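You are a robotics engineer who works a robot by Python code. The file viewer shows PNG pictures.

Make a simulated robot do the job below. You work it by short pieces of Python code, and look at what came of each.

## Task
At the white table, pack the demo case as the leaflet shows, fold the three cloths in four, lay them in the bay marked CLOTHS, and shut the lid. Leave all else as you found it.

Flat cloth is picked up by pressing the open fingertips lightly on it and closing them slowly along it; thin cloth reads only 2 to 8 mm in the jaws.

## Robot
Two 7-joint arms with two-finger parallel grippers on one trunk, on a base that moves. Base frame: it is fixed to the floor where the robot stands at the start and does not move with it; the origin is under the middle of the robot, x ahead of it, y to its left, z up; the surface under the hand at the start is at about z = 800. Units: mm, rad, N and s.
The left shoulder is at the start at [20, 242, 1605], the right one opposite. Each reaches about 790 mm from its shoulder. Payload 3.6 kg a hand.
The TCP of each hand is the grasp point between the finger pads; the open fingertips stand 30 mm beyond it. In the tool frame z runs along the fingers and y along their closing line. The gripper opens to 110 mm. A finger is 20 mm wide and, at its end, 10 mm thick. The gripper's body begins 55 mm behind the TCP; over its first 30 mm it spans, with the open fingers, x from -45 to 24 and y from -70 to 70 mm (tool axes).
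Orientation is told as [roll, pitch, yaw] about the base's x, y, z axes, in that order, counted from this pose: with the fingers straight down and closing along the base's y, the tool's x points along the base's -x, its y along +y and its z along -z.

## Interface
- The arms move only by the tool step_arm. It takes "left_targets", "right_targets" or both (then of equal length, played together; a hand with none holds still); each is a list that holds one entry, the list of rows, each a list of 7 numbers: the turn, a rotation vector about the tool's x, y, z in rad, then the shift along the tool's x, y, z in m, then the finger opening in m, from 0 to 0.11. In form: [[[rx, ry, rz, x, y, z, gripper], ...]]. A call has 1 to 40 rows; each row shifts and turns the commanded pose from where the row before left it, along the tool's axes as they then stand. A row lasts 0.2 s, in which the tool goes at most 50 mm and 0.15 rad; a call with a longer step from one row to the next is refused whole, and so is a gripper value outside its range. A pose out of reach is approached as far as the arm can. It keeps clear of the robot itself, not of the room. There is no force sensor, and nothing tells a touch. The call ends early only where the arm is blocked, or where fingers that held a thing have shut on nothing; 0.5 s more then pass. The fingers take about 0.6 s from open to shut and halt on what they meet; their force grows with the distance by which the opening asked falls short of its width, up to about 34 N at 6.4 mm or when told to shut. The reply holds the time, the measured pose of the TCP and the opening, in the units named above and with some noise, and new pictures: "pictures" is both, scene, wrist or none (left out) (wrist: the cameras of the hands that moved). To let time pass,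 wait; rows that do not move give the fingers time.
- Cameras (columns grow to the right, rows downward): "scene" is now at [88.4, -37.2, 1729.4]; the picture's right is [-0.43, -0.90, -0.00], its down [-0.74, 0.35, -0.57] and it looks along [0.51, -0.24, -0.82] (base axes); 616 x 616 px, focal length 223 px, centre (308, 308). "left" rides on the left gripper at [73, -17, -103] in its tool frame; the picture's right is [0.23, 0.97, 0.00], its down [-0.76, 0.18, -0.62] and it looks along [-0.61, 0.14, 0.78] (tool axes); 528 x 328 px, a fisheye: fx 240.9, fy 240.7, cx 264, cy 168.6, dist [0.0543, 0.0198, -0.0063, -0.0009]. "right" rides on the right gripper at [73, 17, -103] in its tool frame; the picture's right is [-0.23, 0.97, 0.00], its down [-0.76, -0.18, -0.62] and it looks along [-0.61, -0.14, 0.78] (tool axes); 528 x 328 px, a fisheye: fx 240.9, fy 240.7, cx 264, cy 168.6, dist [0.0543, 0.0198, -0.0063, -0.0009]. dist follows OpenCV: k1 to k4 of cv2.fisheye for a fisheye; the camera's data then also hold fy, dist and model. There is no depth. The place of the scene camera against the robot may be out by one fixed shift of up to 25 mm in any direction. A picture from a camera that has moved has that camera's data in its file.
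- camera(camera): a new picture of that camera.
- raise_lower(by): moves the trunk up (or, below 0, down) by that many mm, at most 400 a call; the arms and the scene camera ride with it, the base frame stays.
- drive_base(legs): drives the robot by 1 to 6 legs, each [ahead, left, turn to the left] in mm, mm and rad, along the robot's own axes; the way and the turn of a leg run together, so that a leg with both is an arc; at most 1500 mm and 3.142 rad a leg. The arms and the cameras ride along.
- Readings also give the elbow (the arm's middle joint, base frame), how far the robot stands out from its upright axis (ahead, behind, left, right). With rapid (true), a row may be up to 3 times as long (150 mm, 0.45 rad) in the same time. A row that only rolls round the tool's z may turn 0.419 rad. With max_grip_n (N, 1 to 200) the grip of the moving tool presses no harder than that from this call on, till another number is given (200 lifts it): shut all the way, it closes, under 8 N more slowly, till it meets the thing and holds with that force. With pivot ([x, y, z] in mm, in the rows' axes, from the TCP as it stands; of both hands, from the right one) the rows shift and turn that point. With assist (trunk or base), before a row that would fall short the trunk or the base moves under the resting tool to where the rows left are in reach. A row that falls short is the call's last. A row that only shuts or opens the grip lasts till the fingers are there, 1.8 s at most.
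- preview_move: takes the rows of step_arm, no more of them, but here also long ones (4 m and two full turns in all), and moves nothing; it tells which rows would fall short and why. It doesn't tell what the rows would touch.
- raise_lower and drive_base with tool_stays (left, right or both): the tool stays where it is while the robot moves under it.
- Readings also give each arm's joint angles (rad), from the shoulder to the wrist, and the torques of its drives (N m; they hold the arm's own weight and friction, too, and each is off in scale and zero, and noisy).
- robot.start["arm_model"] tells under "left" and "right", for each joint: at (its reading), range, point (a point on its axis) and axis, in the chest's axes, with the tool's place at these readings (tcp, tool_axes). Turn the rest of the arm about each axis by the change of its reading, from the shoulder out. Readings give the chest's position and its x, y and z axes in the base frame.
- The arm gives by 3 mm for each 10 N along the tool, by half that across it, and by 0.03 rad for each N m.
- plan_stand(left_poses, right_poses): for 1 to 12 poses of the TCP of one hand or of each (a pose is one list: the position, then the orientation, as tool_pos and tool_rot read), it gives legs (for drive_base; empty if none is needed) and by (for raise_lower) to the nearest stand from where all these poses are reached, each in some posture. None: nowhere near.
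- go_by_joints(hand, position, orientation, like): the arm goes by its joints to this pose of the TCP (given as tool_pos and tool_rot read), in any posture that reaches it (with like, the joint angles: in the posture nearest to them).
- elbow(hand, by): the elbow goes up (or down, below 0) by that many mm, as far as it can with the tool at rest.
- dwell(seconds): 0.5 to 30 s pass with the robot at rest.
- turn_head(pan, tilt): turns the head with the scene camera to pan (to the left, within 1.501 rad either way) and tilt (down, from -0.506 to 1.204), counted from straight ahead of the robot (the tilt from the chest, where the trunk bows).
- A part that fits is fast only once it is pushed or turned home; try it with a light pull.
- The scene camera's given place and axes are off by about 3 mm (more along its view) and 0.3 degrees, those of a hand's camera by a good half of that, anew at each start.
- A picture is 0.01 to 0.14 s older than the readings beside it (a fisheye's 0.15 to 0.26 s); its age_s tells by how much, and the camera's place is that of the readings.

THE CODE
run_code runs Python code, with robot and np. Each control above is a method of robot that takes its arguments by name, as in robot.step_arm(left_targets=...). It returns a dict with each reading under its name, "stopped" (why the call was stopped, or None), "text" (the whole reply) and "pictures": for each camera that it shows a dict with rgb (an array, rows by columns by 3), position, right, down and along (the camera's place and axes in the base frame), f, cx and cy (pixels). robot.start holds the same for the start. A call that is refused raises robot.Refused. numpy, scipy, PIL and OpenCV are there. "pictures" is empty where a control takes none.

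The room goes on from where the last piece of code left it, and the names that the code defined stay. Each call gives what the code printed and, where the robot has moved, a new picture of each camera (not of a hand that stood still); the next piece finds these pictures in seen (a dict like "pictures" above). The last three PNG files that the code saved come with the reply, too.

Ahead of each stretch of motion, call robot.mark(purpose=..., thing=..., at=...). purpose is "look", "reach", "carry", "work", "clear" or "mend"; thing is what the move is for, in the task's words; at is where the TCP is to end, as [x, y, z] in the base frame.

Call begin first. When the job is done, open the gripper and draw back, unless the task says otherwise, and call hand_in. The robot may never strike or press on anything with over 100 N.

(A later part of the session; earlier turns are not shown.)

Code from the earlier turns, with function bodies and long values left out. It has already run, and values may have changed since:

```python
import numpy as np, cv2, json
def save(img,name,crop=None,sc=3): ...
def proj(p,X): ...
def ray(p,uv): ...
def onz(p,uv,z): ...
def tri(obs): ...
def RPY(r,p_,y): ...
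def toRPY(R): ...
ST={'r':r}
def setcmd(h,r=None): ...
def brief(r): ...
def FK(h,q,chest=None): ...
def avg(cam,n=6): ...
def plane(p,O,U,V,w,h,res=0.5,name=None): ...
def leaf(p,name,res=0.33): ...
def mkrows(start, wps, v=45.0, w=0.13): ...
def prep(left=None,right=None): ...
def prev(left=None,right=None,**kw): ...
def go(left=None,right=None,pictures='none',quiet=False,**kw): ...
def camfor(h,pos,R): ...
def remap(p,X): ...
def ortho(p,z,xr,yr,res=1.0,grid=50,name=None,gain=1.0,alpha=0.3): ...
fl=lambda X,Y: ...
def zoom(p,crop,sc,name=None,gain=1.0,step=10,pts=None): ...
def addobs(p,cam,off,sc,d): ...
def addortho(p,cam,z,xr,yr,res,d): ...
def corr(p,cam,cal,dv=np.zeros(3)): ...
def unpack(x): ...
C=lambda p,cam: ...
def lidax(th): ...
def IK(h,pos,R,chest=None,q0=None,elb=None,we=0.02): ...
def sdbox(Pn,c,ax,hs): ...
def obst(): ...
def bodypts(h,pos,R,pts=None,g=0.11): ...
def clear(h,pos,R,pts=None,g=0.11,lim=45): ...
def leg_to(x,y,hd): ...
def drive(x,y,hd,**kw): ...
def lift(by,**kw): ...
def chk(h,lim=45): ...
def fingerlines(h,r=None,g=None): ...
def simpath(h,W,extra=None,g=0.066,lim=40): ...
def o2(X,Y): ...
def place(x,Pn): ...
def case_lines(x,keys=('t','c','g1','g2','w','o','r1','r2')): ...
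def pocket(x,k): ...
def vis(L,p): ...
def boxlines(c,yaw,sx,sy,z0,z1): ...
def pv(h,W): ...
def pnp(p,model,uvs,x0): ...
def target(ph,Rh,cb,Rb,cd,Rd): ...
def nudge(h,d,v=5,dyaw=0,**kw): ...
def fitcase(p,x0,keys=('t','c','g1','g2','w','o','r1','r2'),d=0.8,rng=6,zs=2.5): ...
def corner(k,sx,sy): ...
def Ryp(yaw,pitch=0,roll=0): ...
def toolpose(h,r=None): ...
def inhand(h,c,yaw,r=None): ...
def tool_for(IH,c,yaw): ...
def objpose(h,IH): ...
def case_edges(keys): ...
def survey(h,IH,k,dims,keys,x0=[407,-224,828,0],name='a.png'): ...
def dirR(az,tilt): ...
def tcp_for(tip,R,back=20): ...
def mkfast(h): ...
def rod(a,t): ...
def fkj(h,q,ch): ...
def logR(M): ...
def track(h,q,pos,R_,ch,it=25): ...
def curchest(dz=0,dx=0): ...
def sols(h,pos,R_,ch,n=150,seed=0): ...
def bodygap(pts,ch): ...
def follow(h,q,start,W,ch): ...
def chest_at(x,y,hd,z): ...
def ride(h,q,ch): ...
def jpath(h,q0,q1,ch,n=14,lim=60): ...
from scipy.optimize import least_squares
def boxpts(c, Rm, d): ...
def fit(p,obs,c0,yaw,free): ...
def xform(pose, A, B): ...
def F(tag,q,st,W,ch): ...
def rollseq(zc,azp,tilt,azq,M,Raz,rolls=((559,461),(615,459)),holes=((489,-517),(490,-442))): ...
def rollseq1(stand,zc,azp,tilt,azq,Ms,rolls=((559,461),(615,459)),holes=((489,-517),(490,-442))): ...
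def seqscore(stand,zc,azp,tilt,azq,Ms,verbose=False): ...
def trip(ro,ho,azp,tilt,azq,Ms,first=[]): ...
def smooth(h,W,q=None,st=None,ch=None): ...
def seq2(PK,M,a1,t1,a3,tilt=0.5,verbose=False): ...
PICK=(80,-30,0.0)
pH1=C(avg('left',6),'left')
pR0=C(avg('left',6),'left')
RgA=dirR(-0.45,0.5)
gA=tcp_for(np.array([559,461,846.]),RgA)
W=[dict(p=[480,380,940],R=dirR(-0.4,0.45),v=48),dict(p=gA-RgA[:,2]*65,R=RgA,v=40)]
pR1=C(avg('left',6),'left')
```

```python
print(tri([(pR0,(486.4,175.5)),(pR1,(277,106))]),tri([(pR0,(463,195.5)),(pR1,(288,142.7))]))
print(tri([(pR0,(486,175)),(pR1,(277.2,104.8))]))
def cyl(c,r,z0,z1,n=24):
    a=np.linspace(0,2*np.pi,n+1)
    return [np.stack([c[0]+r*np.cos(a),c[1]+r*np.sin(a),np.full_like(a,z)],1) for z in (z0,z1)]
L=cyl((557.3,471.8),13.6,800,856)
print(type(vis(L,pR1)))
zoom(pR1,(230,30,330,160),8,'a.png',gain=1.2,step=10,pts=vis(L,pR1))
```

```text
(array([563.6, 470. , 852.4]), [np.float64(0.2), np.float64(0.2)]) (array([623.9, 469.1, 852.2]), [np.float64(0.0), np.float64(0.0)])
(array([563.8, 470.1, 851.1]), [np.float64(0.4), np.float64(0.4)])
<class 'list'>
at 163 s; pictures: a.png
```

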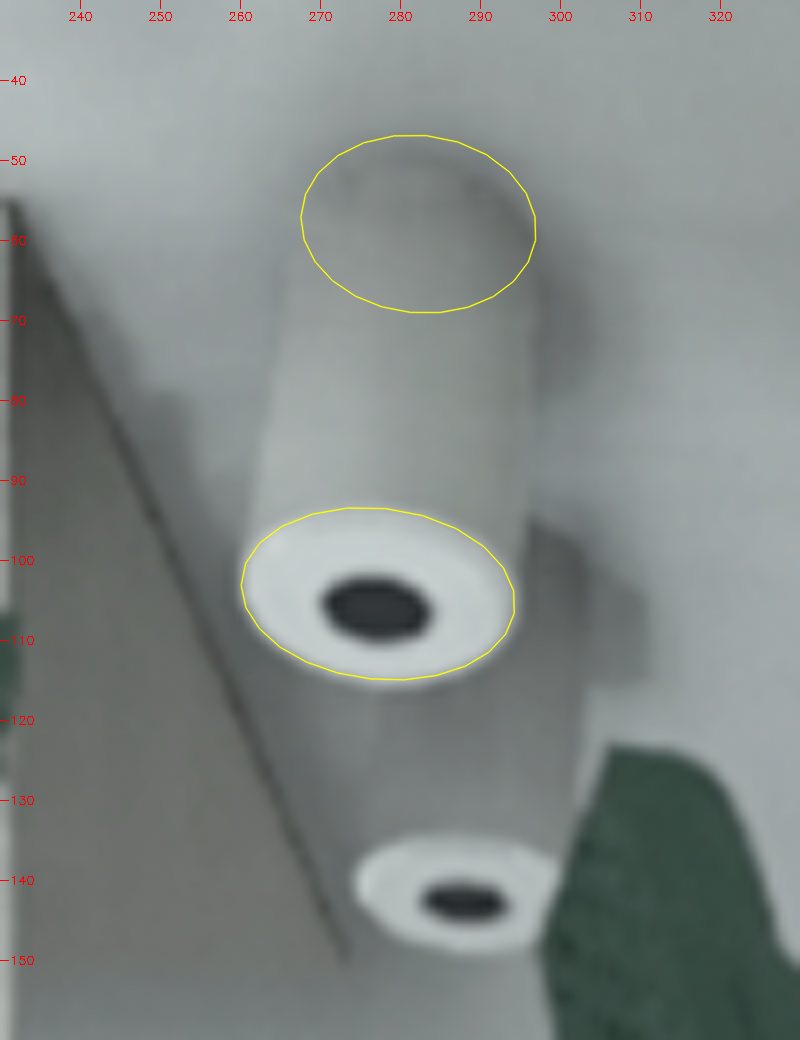

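```python
gA=tcp_for(np.array([561,471,840.]),RgA)
go(left=[dict(p=gA-RgA[:,2]*24,R=RgA,v=25)])
pR2=C(avg('left',6),'left')
zoom(pR2,(200,40,350,200),6,'a.png',gain=1.2,step=10)
```

```text
left [541.6 480.9 879.6] [-0.002 -0.503 -0.449] err [-0.4  0.7  1. ] [-0.003 -0.002  0.   ] op 44.4 q [ 0.53  1.04 -0.86  1.08  1.86 -0.82 -0.57] el [ 209.  472. 1184.]
at 164 s; pictures: scene, left, a.png
```

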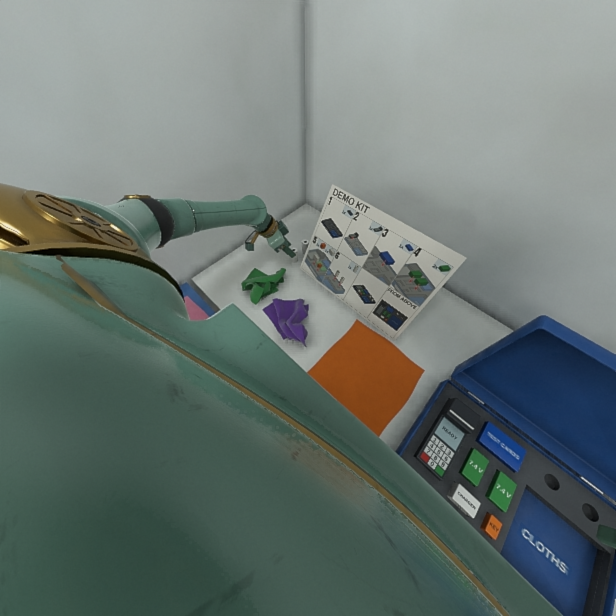

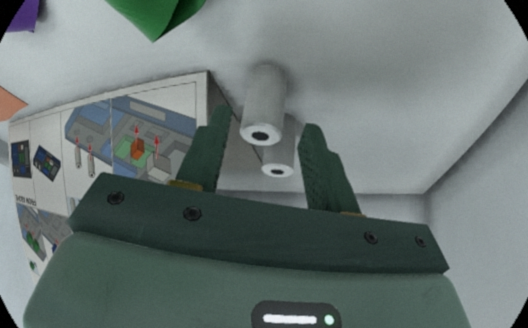

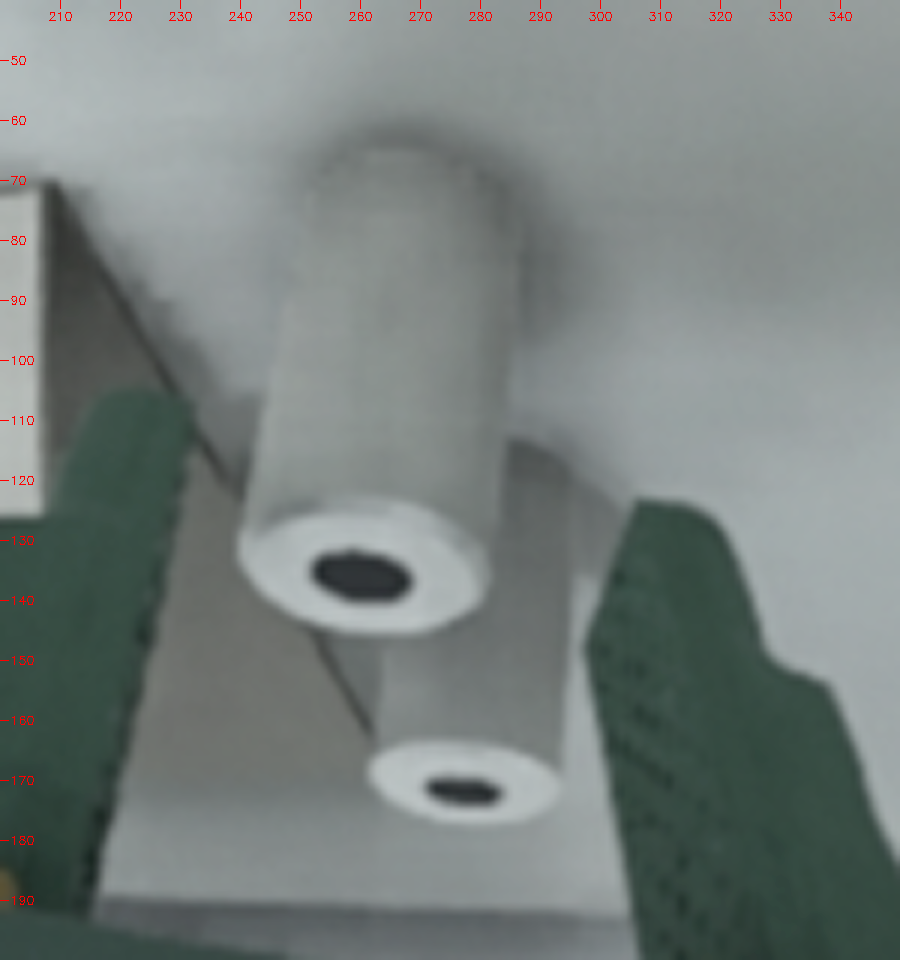

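```python
print(tri([(pR2,(260.3,136)),(pR1,(277,106))]),tri([(pR2,(277.2,171.9)),(pR1,(288,142.7))]))
print(tri([(pR2,(208.5,69.5)),(pR1,(231,55))]))
for z in (851,853,855,857):
    a,b=[onz(pR2,u,z) for u in ((239.4,131.5),(281.3,137))]
    print(z,((a+b)/2).round(1),np.linalg.norm(a-b).round(1))
for z in (794,797,800): print(onz(pR2,(265.5,63),z))
```

```text
(array([558.3, 470.5, 855.7]), [np.float64(1.0), np.float64(1.0)]) (array([618.8, 469.1, 854.7]), [np.float64(1.1), np.float64(1.1)])
(array([540.1, 427.8, 805.4]), [np.float64(0.9), np.float64(0.9)])
851 [562.4 467.9 851. ] 28.5
853 [559.3 469.  853. ] 27.8
855 [556.2 470.1 855. ] 27.1
857 [553.1 471.2 857. ] 26.5
[550.38266194 467.97013312 794.        ]
[547.84937781 468.96856572 797.        ]
[545.31609368 469.96699831 800.        ]
at 164 s; pictures: none, as the robot has not moved
```

```python
gA=tcp_for(np.array([558.5,469.3,839.5]),RgA)
go(left=[dict(p=gA,R=RgA,v=14)])
pR3=C(avg('left',6),'left')
zoom(pR3,(200,50,350,210),6,'a.png',gain=1.2,step=10)
go(left=[dict(g=0.0,n=1)],max_grip_n=16)
pR4=C(avg('left',6),'left'); rR4=ST['r']
zoom(pR4,(200,50,350,210),6,'b.png',gain=1.2,step=10)
```

```text
left [549.2 473.9 856.9] [ 0.    -0.503 -0.449] err [-0.7  0.4 -0.2] [-0.001 -0.003  0.001] op 44.4 q [ 0.55  0.95 -0.85  0.98  1.86 -0.81 -0.63] el [ 222.  456. 1167.]
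left [549.2 473.6 857.3] [ 0.    -0.499 -0.448] err [-0.7  0.1  0.2] [0.    0.001 0.002] op 26.9 q [ 0.55  0.95 -0.85  0.98  1.85 -0.81 -0.62] el [ 222.  456. 1168.]
at 166 s; pictures: scene, left, a.png, b.png
```

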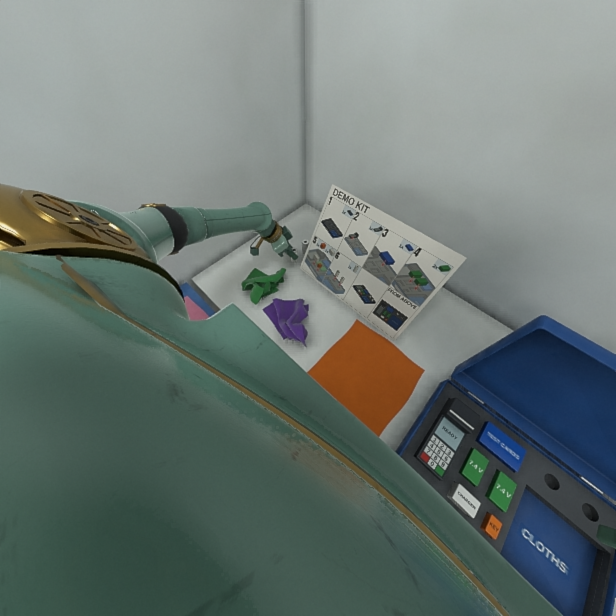

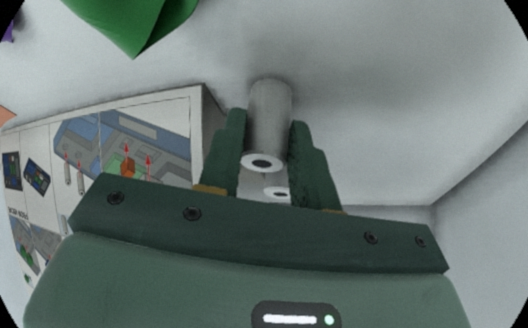

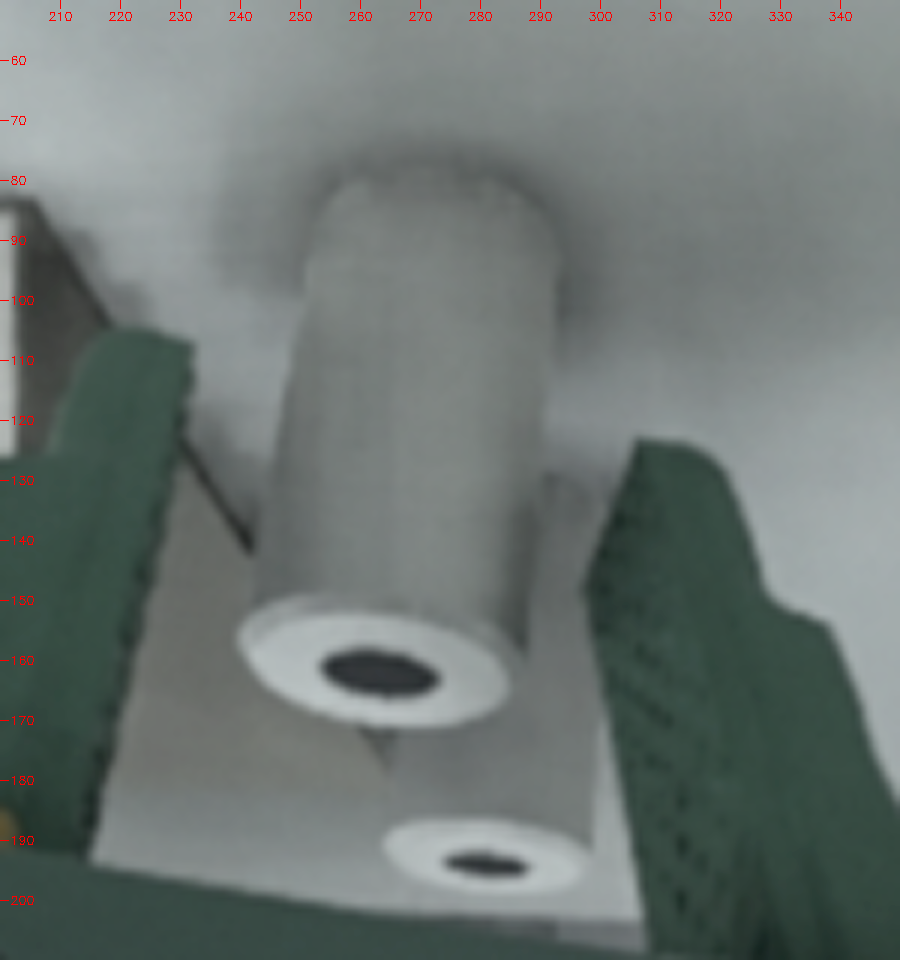

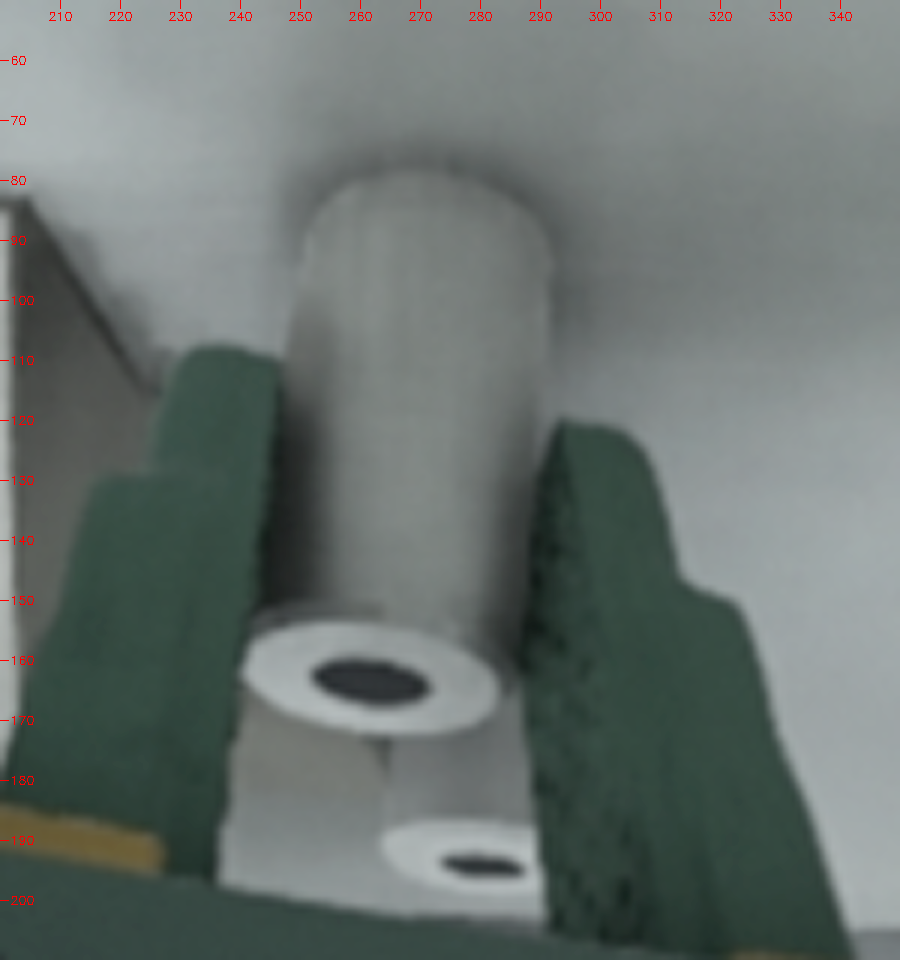

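```python
print(tri([(pR2,(260.3,136)),(pR3,(263.5,162.3))]),tri([(pR2,(277.2,171.9)),(pR3,(281,194))]),tri([(pR1,(277,106)),(pR3,(263.5,162.3))]))
for z in (852,854,856,858):
    a,b=[onz(pR4,u,z) for u in ((240.3,160.5),(283.5,165.5))]
    print(z,((a+b)/2).round(1),np.linalg.norm(a-b).round(1))
for z in (794,797,800,803):
    a,b=[onz(pR4,u,z) for u in ((250.3,92),(292,95))]
    print(z,onz(pR4,(270.5,77.5),z).round(1),((a+b)/2).round(1),np.linalg.norm(a-b).round(1))
L=cyl((559.3,468.6),13.4,798,854.5)
zoom(pR4,(200,50,350,210),6,'b.png',gain=1.2,step=10,pts=vis(L,pR4))
```

```text
(array([559.1, 469.3, 854.5]), [np.float64(0.0), np.float64(0.0)]) (array([620.7, 467.6, 853.4]), [np.float64(0.1), np.float64(0.1)]) (array([560.9, 469.8, 854. ]), [np.float64(1.0), np.float64(1.0)])
852 [566.3 465.7 852. ] 26.6
854 [562.1 467.1 854. ] 25.8
856 [557.9 468.4 856. ] 24.9
858 [553.7 469.8 858. ] 24.0
794 [552.5 468.4 794. ] [568.6 465.  794. ] 30.9
797 [549.7 469.4 797. ] [565.3 466.  797. ] 30.1
800 [546.8 470.4 800. ] [562.1 467.1 800. ] 29.3
803 [543.9 471.3 803. ] [558.8 468.2 803. ] 28.5
at 166 s; pictures: b.png
```

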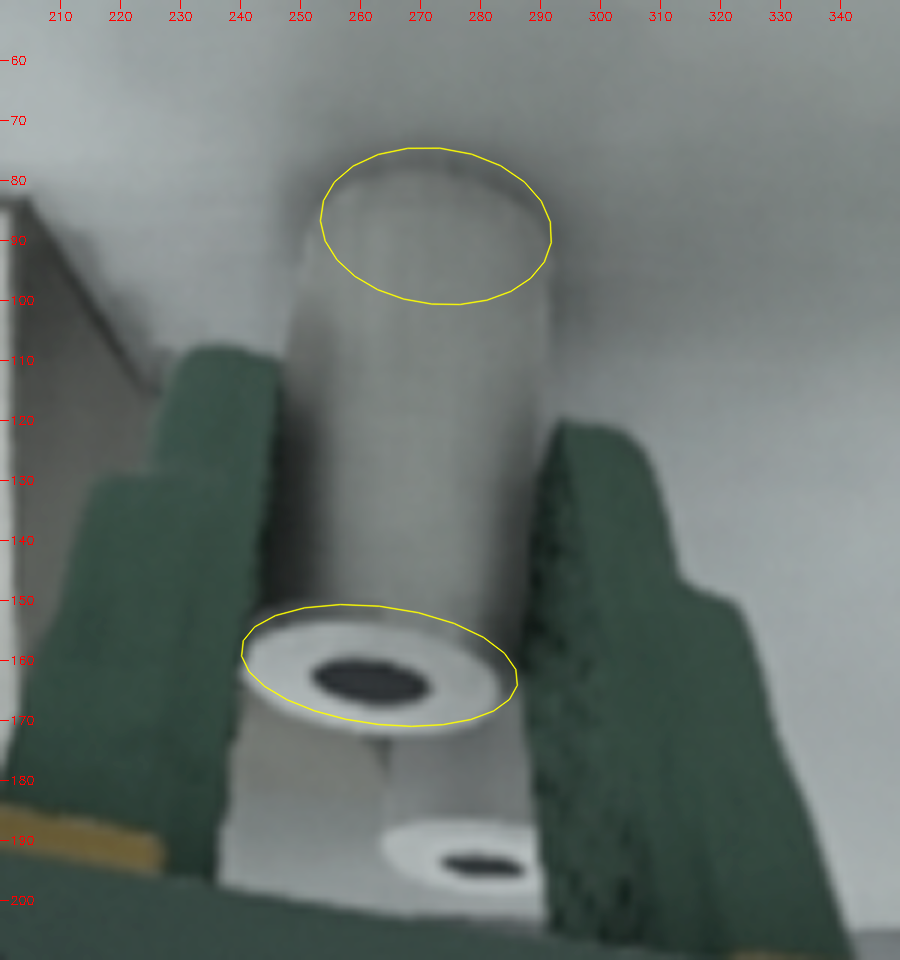

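```python
IHa=inhand('left',np.array([560,467.8,855.]),-0.45)
robot.mark(purpose='carry',thing='paper roll',at=[486,-508,873])
W=[dict(p=gA+[-6,4,35],R=RgA,v=20),dict(p=[500,440,945],R=RgA,v=40),dict(p=[435,160,950],R=dirR(-0.25,0.5),v=45)]
print(pv('left',W),smooth('left',W)); 
go(left=W)
PLACE=(80,-100,-0.8)
drive(*PLACE)
```

```text
(11, 'every row is in reach') (np.float64(0.3), np.float64(0.29), 0.2, np.float64(6.4), array([ 0.4 ,  0.85, -1.02,  2.22,  0.79, -1.53,  1.36]), 101)
left [435.3 160.2 950.9] [-0.002 -0.499 -0.25 ] err [0.3 0.2 0.9] [-0.001  0.001 -0.001] op 26.9 q [ 0.39  0.85 -1.    2.22  0.79 -1.54  1.35] el [ 199.  432. 1126.]
leg [ 25.14 -66.82  -0.81] base [76.9, -98.4, -0.798] [390.0, 280.0, 530.0, 620.0] chest [89.8, -110.8, 1333.8]
left [ 460.3 -226.3  951.1] [-0.002 -0.499 -1.063] op 26.9 q [ 0.39  0.85 -1.    2.22  0.79 -1.54  1.35] el [ 495.  132. 1127.]
right [  -3.9 -574.  1068.5] [ 0.007  0.004 -0.807] op 109.9 q [ 0.46  1.62 -0.73  2.3   1.86 -1.55  1.19] el [-278. -528. 1340.]
stopped: None t 171.5
at 172 s; pictures: scene, right, left
```

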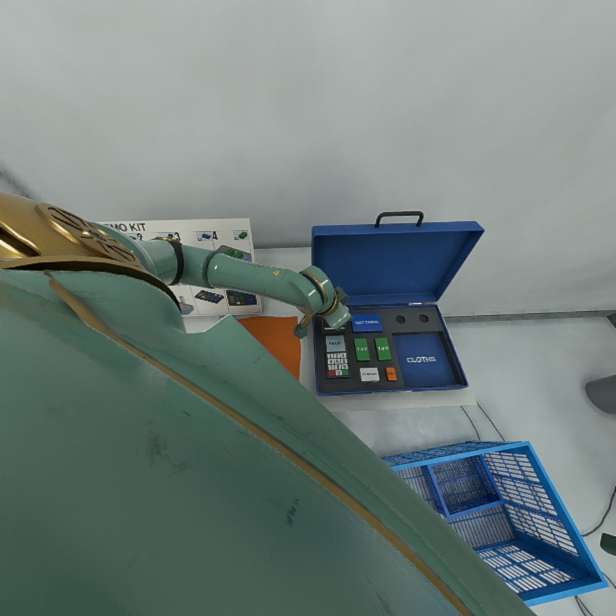

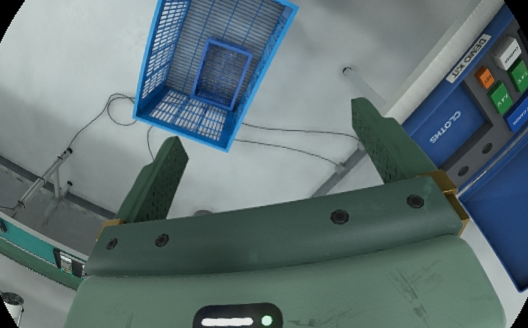

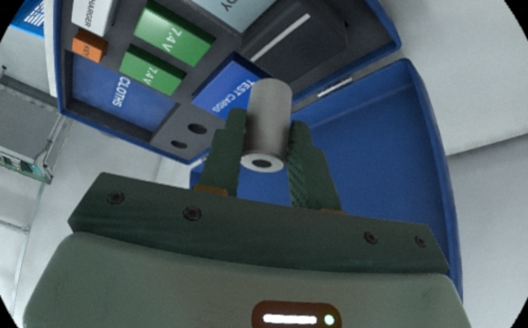

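```python
pH2=C(avg('left',6),'left')
tp=tool_for(IHa,np.array([489,-517,918.]),-1.15)
print(tp[0],toRPY(tp[1]))
tq=tool_for(IHa,np.array([489,-517,862.]),-1.15)
W=[dict(p=[tp[0][0]-8,-440,935],R=tp[1],v=45),dict(p=tp[0],R=tp[1],v=30)]
print(pv('left',W+[dict(p=tq[0],R=tq[1])]),smooth('left',W+[dict(p=tq[0],R=tq[1])]))
go(left=W)
pH3=C(avg('left',6),'left')
zoom(pH3,(170,0,370,190),5,'a.png',gain=1.6,step=10)
zoom(pH2,(150,100,230,170),10,'b.png',gain=1.8,step=5)
```

```text
[ 484.47616696 -505.60636429  920.3       ] [ 0.    -0.499 -1.148]
(10, 'every row is in reach') (np.float64(0.2), np.float64(0.36), 0.0, np.float64(4.4), array([ 0.87, -0.05, -1.13,  0.73,  0.77, -0.97,  0.75]), 44)
left [ 484.7 -505.7  920. ] [ 0.001 -0.498 -1.145] err [ 0.2 -0.1 -0.3] [ 0.001 -0.     0.003] op 26.9 q [ 0.88  0.04 -1.06  1.    0.82 -1.23  0.87] el [ 435. -137. 1132.]
at 174 s; pictures: scene, left, a.png, b.png
```

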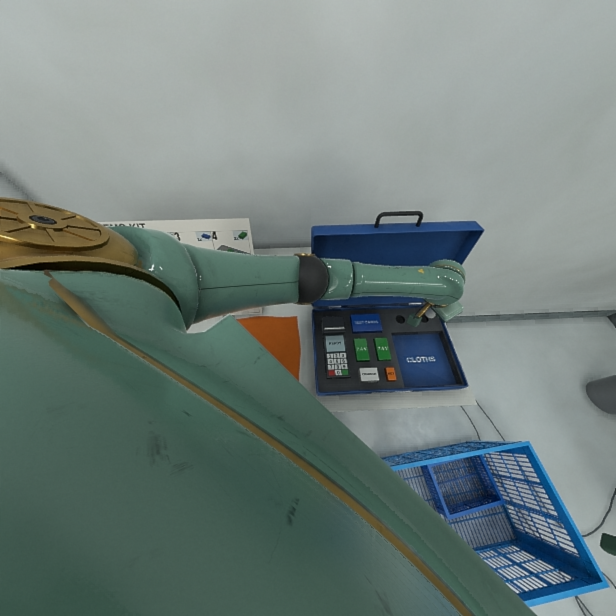

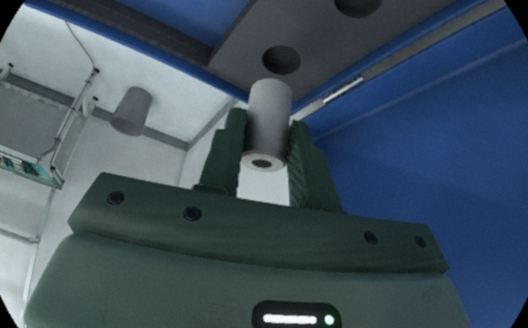

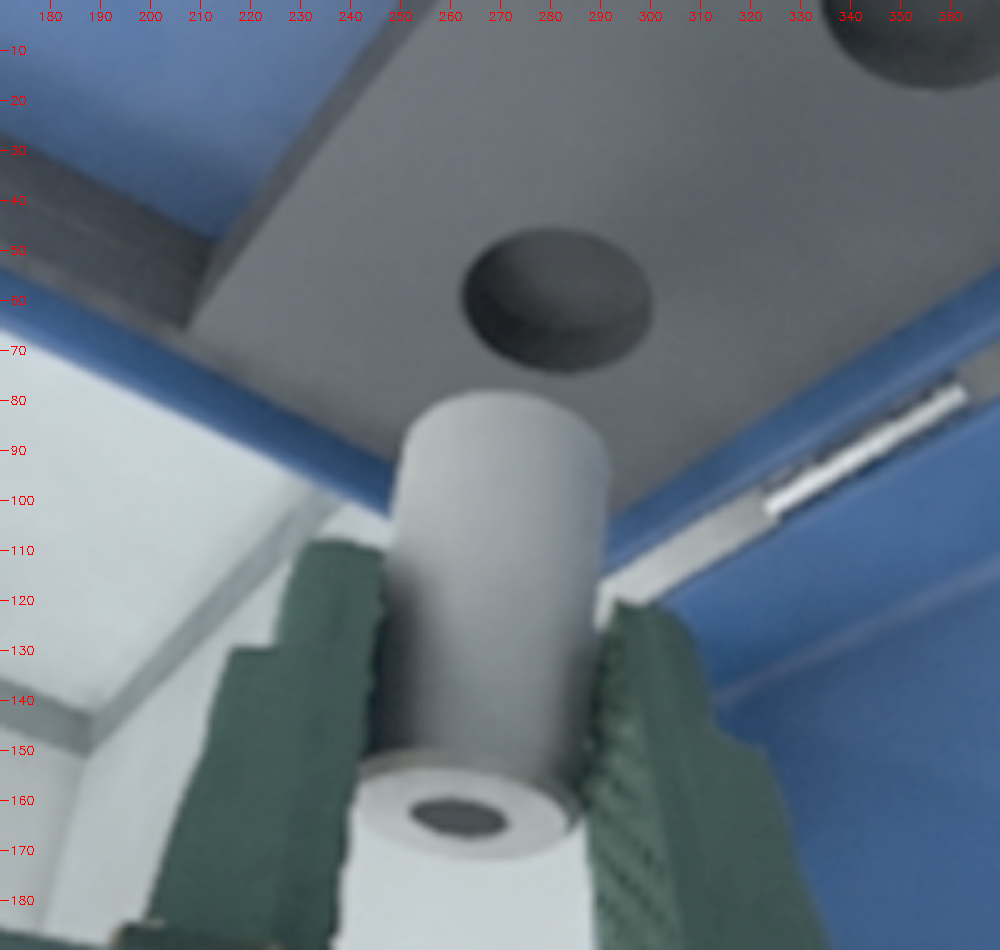

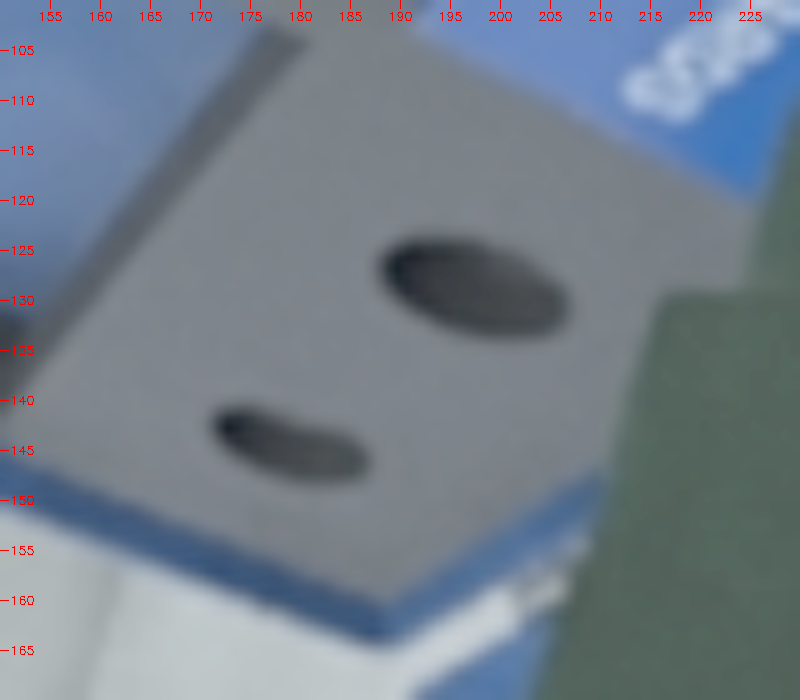

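```python
from scipy.ndimage import map_coordinates, gaussian_filter
def edgepts(p,P3,sign,rng=4):
    """P3: Nx3 ordered curve; find the strongest gradient along the picture normal (pointing away from the curve's mean); sign=+1 brighter outward"""
    g=gaussian_filter(p['rgb'].astype(float).mean(2),0.6)
    U=np.array([proj(p,X) for X in P3]).reshape(-1,2); T=np.gradient(U,axis=0); N=np.stack([T[:,1],-T[:,0]],1); N/=np.linalg.norm(N,axis=1)[:,None]
    c=U.mean(0); 
    if ((U-c)*N).sum()<0: N=-N
    s=np.arange(-rng,rng+.01,0.1); out=[]
    for u,n in zip(U,N):
        pts=u+s[:,None]*n; v=map_coordinates(g,[pts[:,1],pts[:,0]],order=3); d=sign*np.gradient(v,s); k=d.argmax(); out.append((*pts[k],d[k]))
    return np.array(out)
def circ(c,r,z,a0=0,a1=2*np.pi,n=40):
    a=np.linspace(a0,a1,n); return np.stack([c[0]+r*np.cos(a),c[1]+r*np.sin(a),np.full(n,z)],1)
def fitcirc(p,E,z,r=None):
    X=np.array([onz(p,e[:2],z) for e in E])[:,:2]
    c0=X.mean(0)
    if r is None:
        s=least_squares(lambda x:np.linalg.norm(X-x[:2],axis=1)-x[2],[*c0,14],loss='soft_l1',f_scale=0.3)
    else:
        s=least_squares(lambda x:np.linalg.norm(X-x[:2],axis=1)-r,c0+ (c0-p['position'][:2])/np.linalg.norm(c0-p['position'][:2])*5,loss='soft_l1',f_scale=0.3)
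    return s.x,np.abs(s.fun).mean()
c0=onz(pH3,(281.5,60),829); print(c0)
E3=edgepts(pH3,circ(c0,15,829),+1)
for z in (824,826,828,830,832): print(z,*[np.round(v,2) for v in fitcirc(pH3,E3,z)])
print(tri([(pH3,(281.5,60.5)),(pH2,(179.2,144.8))]))
c,e=objpose('left',IHa); print(c,e)
az=-1.15+np.pi
Eb=edgepts(pH3,circ(c,13.3,c[2]-55,az-1.45,az+1.45,25),-1)
for dz in (-60,-57,-55,-53,-50): print(dz,*[np.round(v,2) for v in fitcirc(pH3,Eb,c[2]+dz)])
print(Eb.round(1))
```

```text
[ 492.43114555 -514.19284507  829.        ]
824 [ 494.86 -518.42   15.39] 0.09
826 [ 493.89 -516.98   15.19] 0.09
828 [ 492.93 -515.55   14.98] 0.09
830 [ 491.96 -514.12   14.78] 0.09
832 [ 490.99 -512.68   14.58] 0.09
(array([ 490.6, -515.1,  827.3]), [np.float64(2.7), np.float64(2.7)])
[ 489.26432537 -517.0748951   917.68727534] [ 0.00087654  0.00100154 -1.14652145]
-60 [ 492.15 -523.06   15.  ] 0.07
-57 [ 490.35 -520.18   14.62] 0.07
-55 [ 489.15 -518.26   14.36] 0.06
-53 [ 487.96 -516.34   14.11] 0.06
-50 [ 486.16 -513.46   13.73] 0.06
[[291.7  94.8   8.2]
 [291.6  93.2   8.7]
 [291.2  91.6   8. ]
 [290.6  90.1   9.2]
 [290.1  88.5   9.8]
 [289.3  86.9  10.9]
 [288.1  85.4  11.4]
 [286.7  84.   13.7]
 [285.   82.8  14.3]
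 [283.1  81.6  16.3]
 [281.   80.6  17.4]
 [278.8  79.7  19.7]
 [276.5  78.9  21.2]
 [274.1  78.4  20.7]
 [271.6  77.9  22.4]
 [269.1  77.8  25.6]
 [266.7  77.9  26.6]
 [264.2  78.1  27.1]
 [262.   78.7  30.2]
 [259.8  79.4  31.8]
 [257.8  80.2  34.3]
 [256.   81.2  34.8]
 [254.4  82.5  36.2]
 [252.9  83.8  37.9]
 [251.7  85.3  38.2]]
at 174 s; pictures: none, as the robot has not moved
```

```python
nudge('left',[5.5,0,-27],v=14)
pH4=C(avg('left',6),'left')
zoom(pH4,(225,45,325,135),10,'a.png',gain=1.6,step=5)
c0=np.array([493.5,-516.3,827])
E4=edgepts(pH4,circ(c0,15,827,az-1.3,az+1.3,25),+1,rng=3)
for z in (822,824,826,828,830,832): print(z,*[np.round(v,2) for v in fitcirc(pH3,E3,z)],*[np.round(v,2) for v in fitcirc(pH4,E4,z)])
print(objpose('left',IHa))
```

```text
left [ 489.9 -505.7  893. ] [ 0.001 -0.498 -1.145] err [-0.1 -0.1 -0.3] [ 0.001 -0.     0.003] op 26.9 q [ 0.87  0.01 -1.08  0.88  0.78 -1.11  0.8 ] el [ 427. -143. 1131.]
822 [ 495.83 -519.85   15.59] 0.09 [ 495.36 -519.88   16.58] 0.85
824 [ 494.86 -518.42   15.39] 0.09 [ 494.28 -518.14   16.32] 0.83
826 [ 493.89 -516.98   15.19] 0.09 [ 493.2  -516.4    16.06] 0.82
828 [ 492.93 -515.55   14.98] 0.09 [ 492.11 -514.66   15.79] 0.81
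830 [ 491.96 -514.12   14.78] 0.09 [ 491.03 -512.93   15.53] 0.79
832 [ 490.99 -512.68   14.58] 0.09 [ 489.95 -511.19   15.27] 0.78
(array([ 494.46432537, -517.0748951 ,  890.68727534]), array([ 0.00087654,  0.00100154, -1.14652145]))
at 174 s; pictures: scene, left, a.png
```

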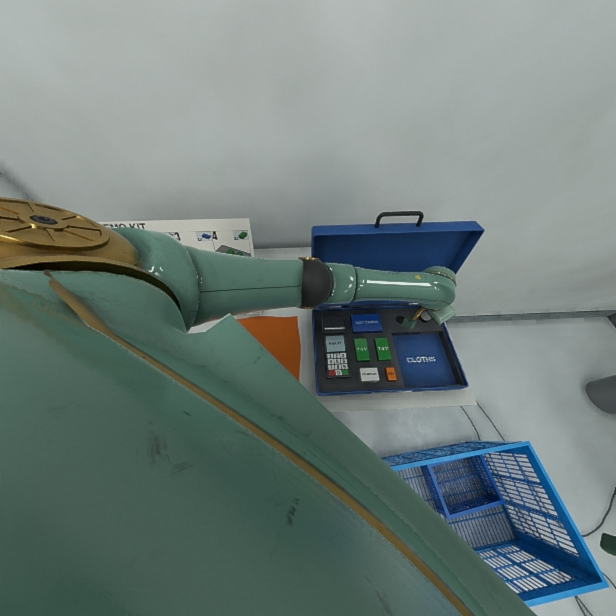

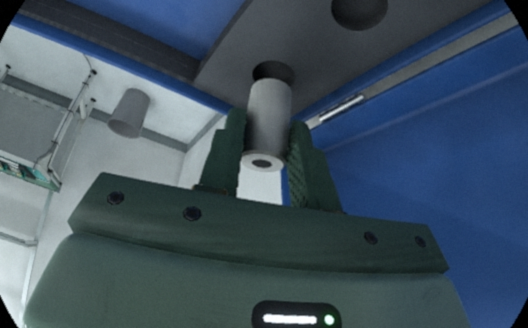

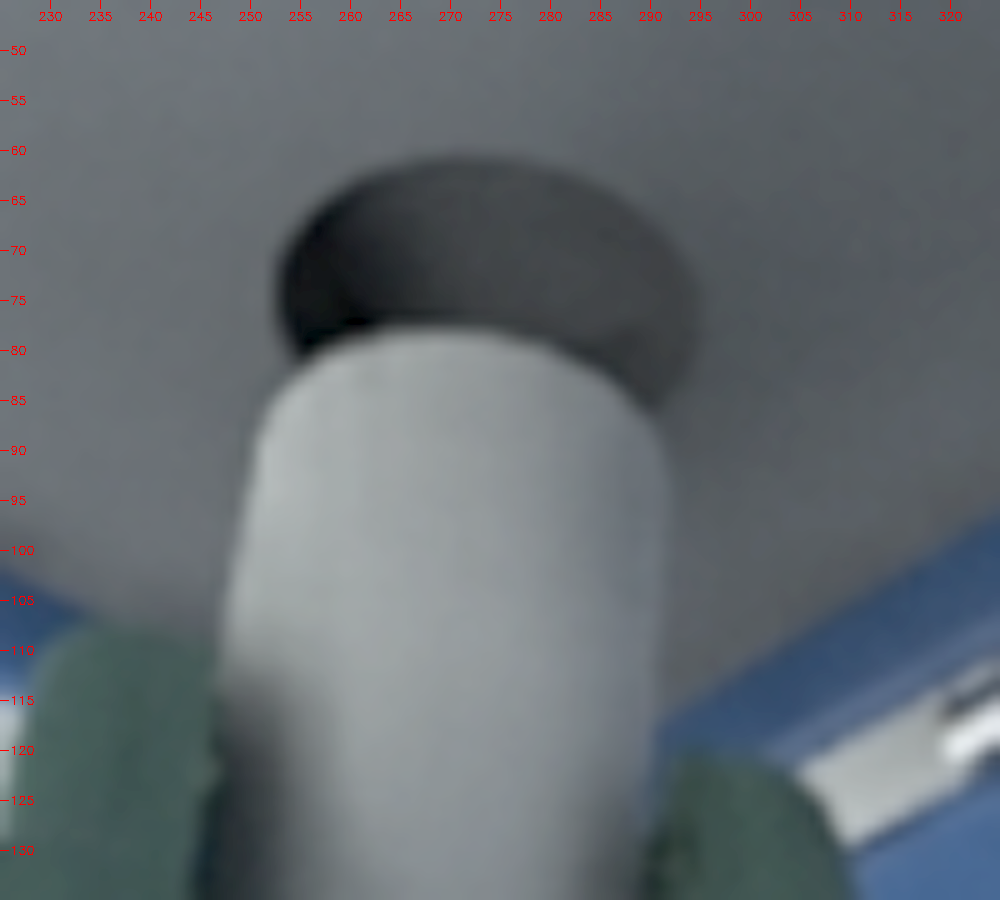

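```python
c0=onz(pH4,(274,76),827); print(c0)
E4=edgepts(pH4,circ(c0,15.1,827,az-1.45,az+1.45,25),+1,rng=3)
print(E4[:,2].round(0))
for z in (820,822,824,826,828,830,832): print(z,*[np.round(v,2) for v in fitcirc(pH3,E3,z)],*[np.round(v,2) for v in fitcirc(pH4,E4,z)])
c,e=objpose('left',IHa)
Eb=edgepts(pH4,circ(c,14.3,c[2]-55,az-1.45,az+1.45,25),-1,rng=3)
for dz in (-57,-55,-53,-50): print(round(c[2]+dz),*[np.round(v,2) for v in fitcirc(pH4,Eb,c[2]+dz)])
```

```text
[ 490.91711481 -511.38653592  827.        ]
[ 5.  5.  5.  5.  5.  6.  7.  6.  7.  9.  9. 10. 10. 10. 12. 13. 15. 14.
 17. 18. 21. 24. 24. 23. 22.]
820 [ 496.8  -521.28   15.8 ] 0.09 [ 494.41 -517.84   15.63] 0.06
822 [ 495.83 -519.85   15.59] 0.09 [ 493.36 -516.16   15.39] 0.06
824 [ 494.86 -518.42   15.39] 0.09 [ 492.3  -514.48   15.15] 0.06
826 [ 493.89 -516.98   15.19] 0.09 [ 491.25 -512.8    14.9 ] 0.06
828 [ 492.93 -515.55   14.98] 0.09 [ 490.2  -511.12   14.66] 0.06
830 [ 491.96 -514.12   14.78] 0.09 [ 489.15 -509.44   14.42] 0.06
832 [ 490.99 -512.68   14.58] 0.09 [ 488.1  -507.76   14.18] 0.06
834 [ 495.49 -520.14   14.49] 0.08
836 [ 494.29 -518.22   14.24] 0.07
838 [ 493.1  -516.3    13.99] 0.07
841 [ 491.3  -513.42   13.61] 0.07
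at 174 s; pictures: none, as the robot has not moved
```

```python
for p,E,uv in ((pH4,E4,(360,10)),(pH3,E3,(357,-4))):
    c1=onz(p,uv,827); 
    d=np.arctan2(*(c1-p['position'])[1::-1])
    E1=edgepts(p,circ(c1,15.1,827,d-1.7,d+1.7,30),+1,rng=5); E1=E1[E1[:,1]>2]
    x,_=fitcirc(p,E1,827)
    E1=edgepts(p,circ(x,x[2],827,d-2,d+2,40),+1,rng=2); E1=E1[E1[:,1]>2]
    for z in (822,824,826,828,830):
        a,ea=fitcirc(p,E1,z); b,eb=fitcirc(p,E,z)
        print(z,a.round(2),round(ea,2),b.round(2),np.linalg.norm(a[:2]-b[:2]).round(2))
print(tri([(pH4,(196.5,82)),(pH3,(207,66.5))]))
ortho(pH4,826,(430,550),(-580,-410),res=0.2,grid=10,name='a.png',gain=1.6)
ortho(pH3,826,(430,550),(-580,-410),res=0.2,grid=10,name='b.png',gain=1.6)
```

```text
822 [ 493.62 -440.07   15.44] 0.04 [ 493.36 -516.16   15.39] 76.08
824 [ 492.57 -439.59   15.2 ] 0.04 [ 492.3  -514.48   15.15] 74.89
826 [ 491.51 -439.11   14.96] 0.04 [ 491.25 -512.8    14.9 ] 73.69
828 [ 490.46 -438.63   14.71] 0.04 [ 490.2  -511.12   14.66] 72.49
830 [ 489.4  -438.15   14.47] 0.04 [ 489.15 -509.44   14.42] 71.29
822 [ 496.26 -442.13   15.74] 0.04 [ 495.83 -519.85   15.59] 77.72
824 [ 495.28 -441.7    15.54] 0.04 [ 494.86 -518.42   15.39] 76.71
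826 [ 494.31 -441.28   15.33] 0.04 [ 493.89 -516.98   15.19] 75.7
828 [ 493.34 -440.86   15.13] 0.04 [ 492.93 -515.55   14.98] 74.69
830 [ 492.36 -440.44   14.92] 0.04 [ 491.96 -514.12   14.78] 73.68
(array([ 458. , -605.9,  783.2]), [np.float64(0.1), np.float64(0.1)])
at 174 s; pictures: a.png, b.png
```

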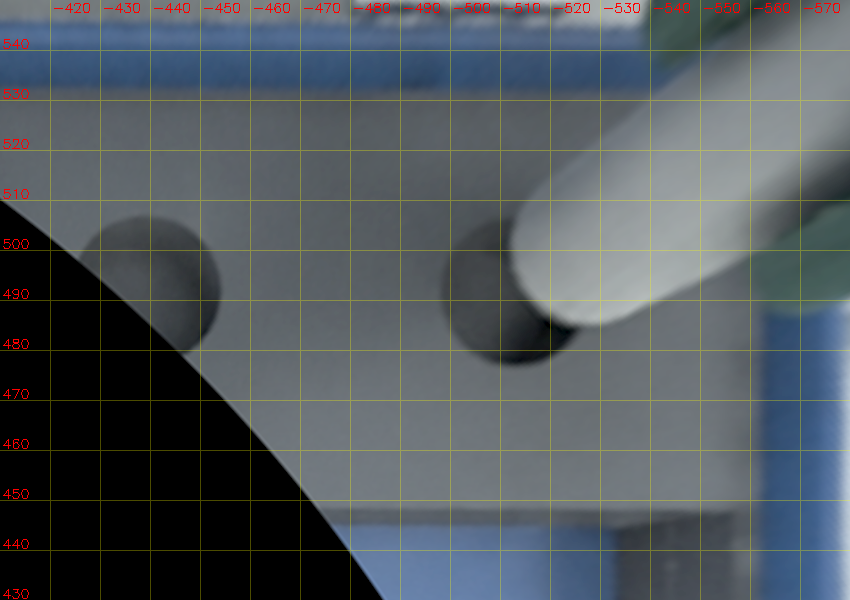

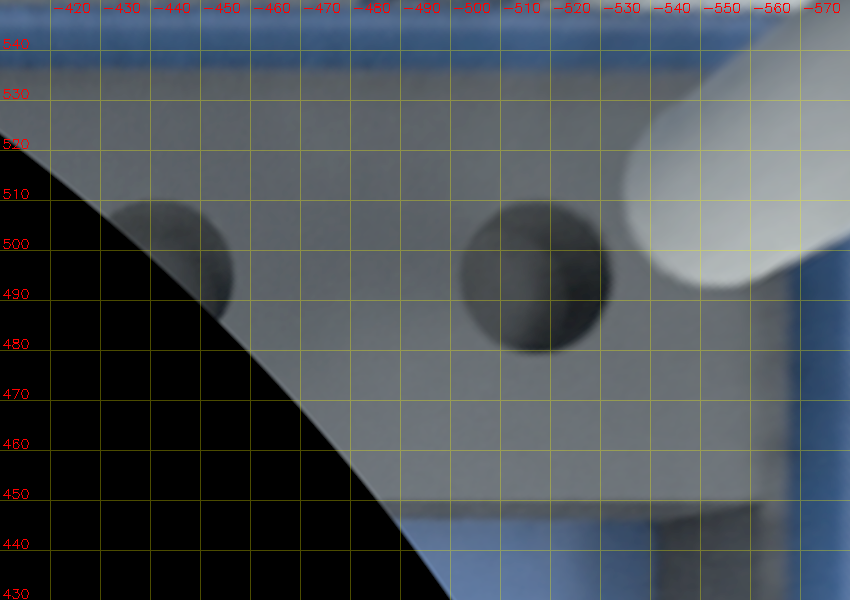

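```python
nudge('left',[-0.6,1.4,-11],v=6)
def holecheck(h,IH,uv,az,zs=(822,824,826),uv1=None):
    p=C(avg(h,6),h)
    c,e=objpose(h,IH)
    zoom(p,(225,45,325,135),10,'a.png',gain=1.7,step=5)
    return p,c
pH5,c=holecheck('left',IHa,None,az)
c0=np.array([492.3,-514.5,824])
E5=edgepts(pH5,circ(c0,15.15,824,az-1.1,az+1.1,25),+1,rng=1.5)
print(E5[:,2].round())
c1=np.array([492.5,-439.6,824]); d=np.arctan2(*(c1-pH5['position'])[1::-1])
E1=edgepts(pH5,circ(c1,15.15,824,d-2.5,d+2.5,40),+1,rng=4); E1=E1[E1[:,1]>2]
for z in (822,824,826):
    a,ea=fitcirc(pH5,E1,z); b,eb=fitcirc(pH5,E5,z,r=15.15)
    print(z,a.round(2),round(ea,2),b.round(2),round(eb,2),np.linalg.norm(a[:2]-b[:2]).round(2))
Eb=edgepts(pH5,circ(c,14.3,c[2]-55,az-1.45,az+1.45,25),-1,rng=2)
for dz in (-57,-55,-53,-50): print(round(c[2]+dz),*[np.round(v,2) for v in fitcirc(pH5,Eb,c[2]+dz)])
```

```text
left [ 489.2 -504.4  881.7] [ 0.001 -0.498 -1.145] err [-0.2 -0.2 -0.6] [ 0.001 -0.     0.003] op 26.9 q [ 0.87 -0.   -1.08  0.83  0.77 -1.07  0.78] el [ 422. -145. 1130.]
[12. 12. 11. 12. 13. 13. 13. 14. 16. 15. 15. 15. 16. 15. 17. 18. 19. 20.
 18. 19. 20. 22. 22. 22. 22.]
822 [ 492.76 -439.7    15.42] 0.05 [ 492.19 -515.47] 0.04 75.77
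824 [ 491.6  -439.17   15.15] 0.04 [ 491.17 -513.92] 0.07 74.75
826 [ 490.45 -438.63   14.88] 0.04 [ 490.14 -512.36] 0.1 73.74
822 [ 494.9  -519.39   14.7 ] 0.06
824 [ 493.71 -517.47   14.45] 0.06
826 [ 492.51 -515.55   14.19] 0.06
829 [ 490.72 -512.67   13.81] 0.06
at 175 s; pictures: scene, left, a.png
```

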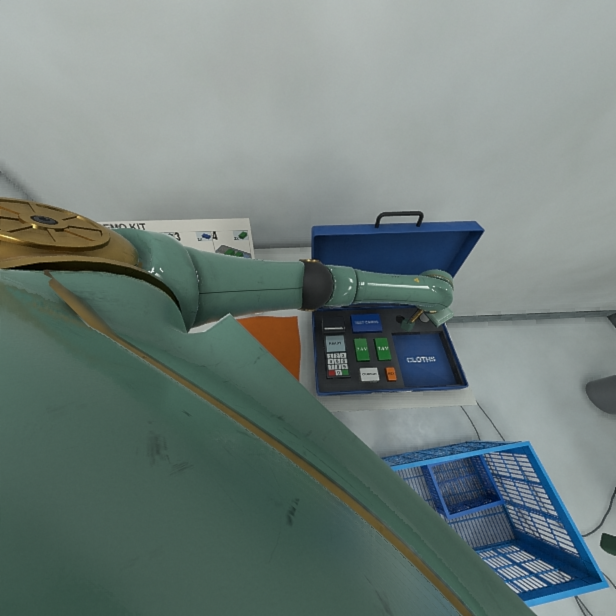

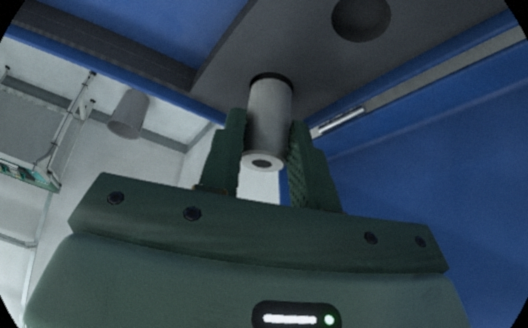

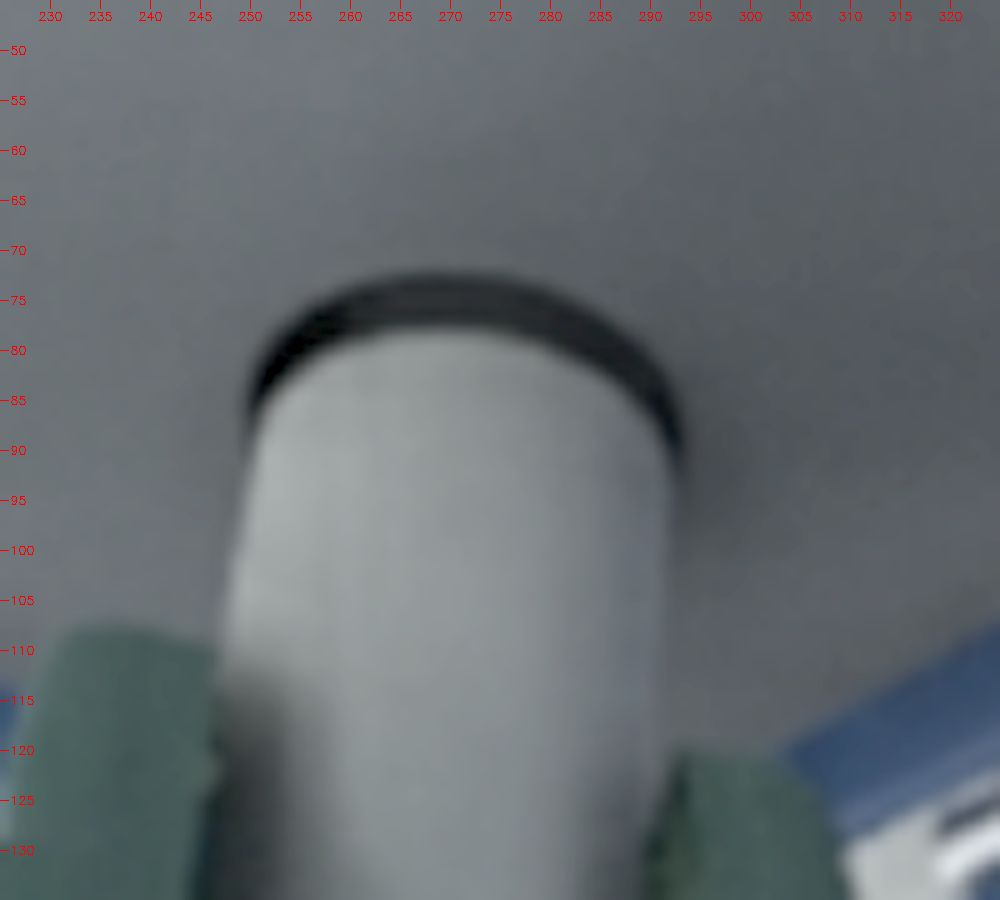

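```python
nudge('left',[0,0.2,-6],v=3)
pH6,c=holecheck('left',IHa,None,az)
```

```text
left [ 489.8 -503.8  875.6] [ 0.001 -0.498 -1.145] err [ 0.4  0.2 -0.7] [ 0.001 -0.     0.003] op 26.9 q [ 0.86 -0.01 -1.09  0.8   0.76 -1.04  0.76] el [ 420. -147. 1130.]
at 176 s; pictures: scene, left, a.png
```

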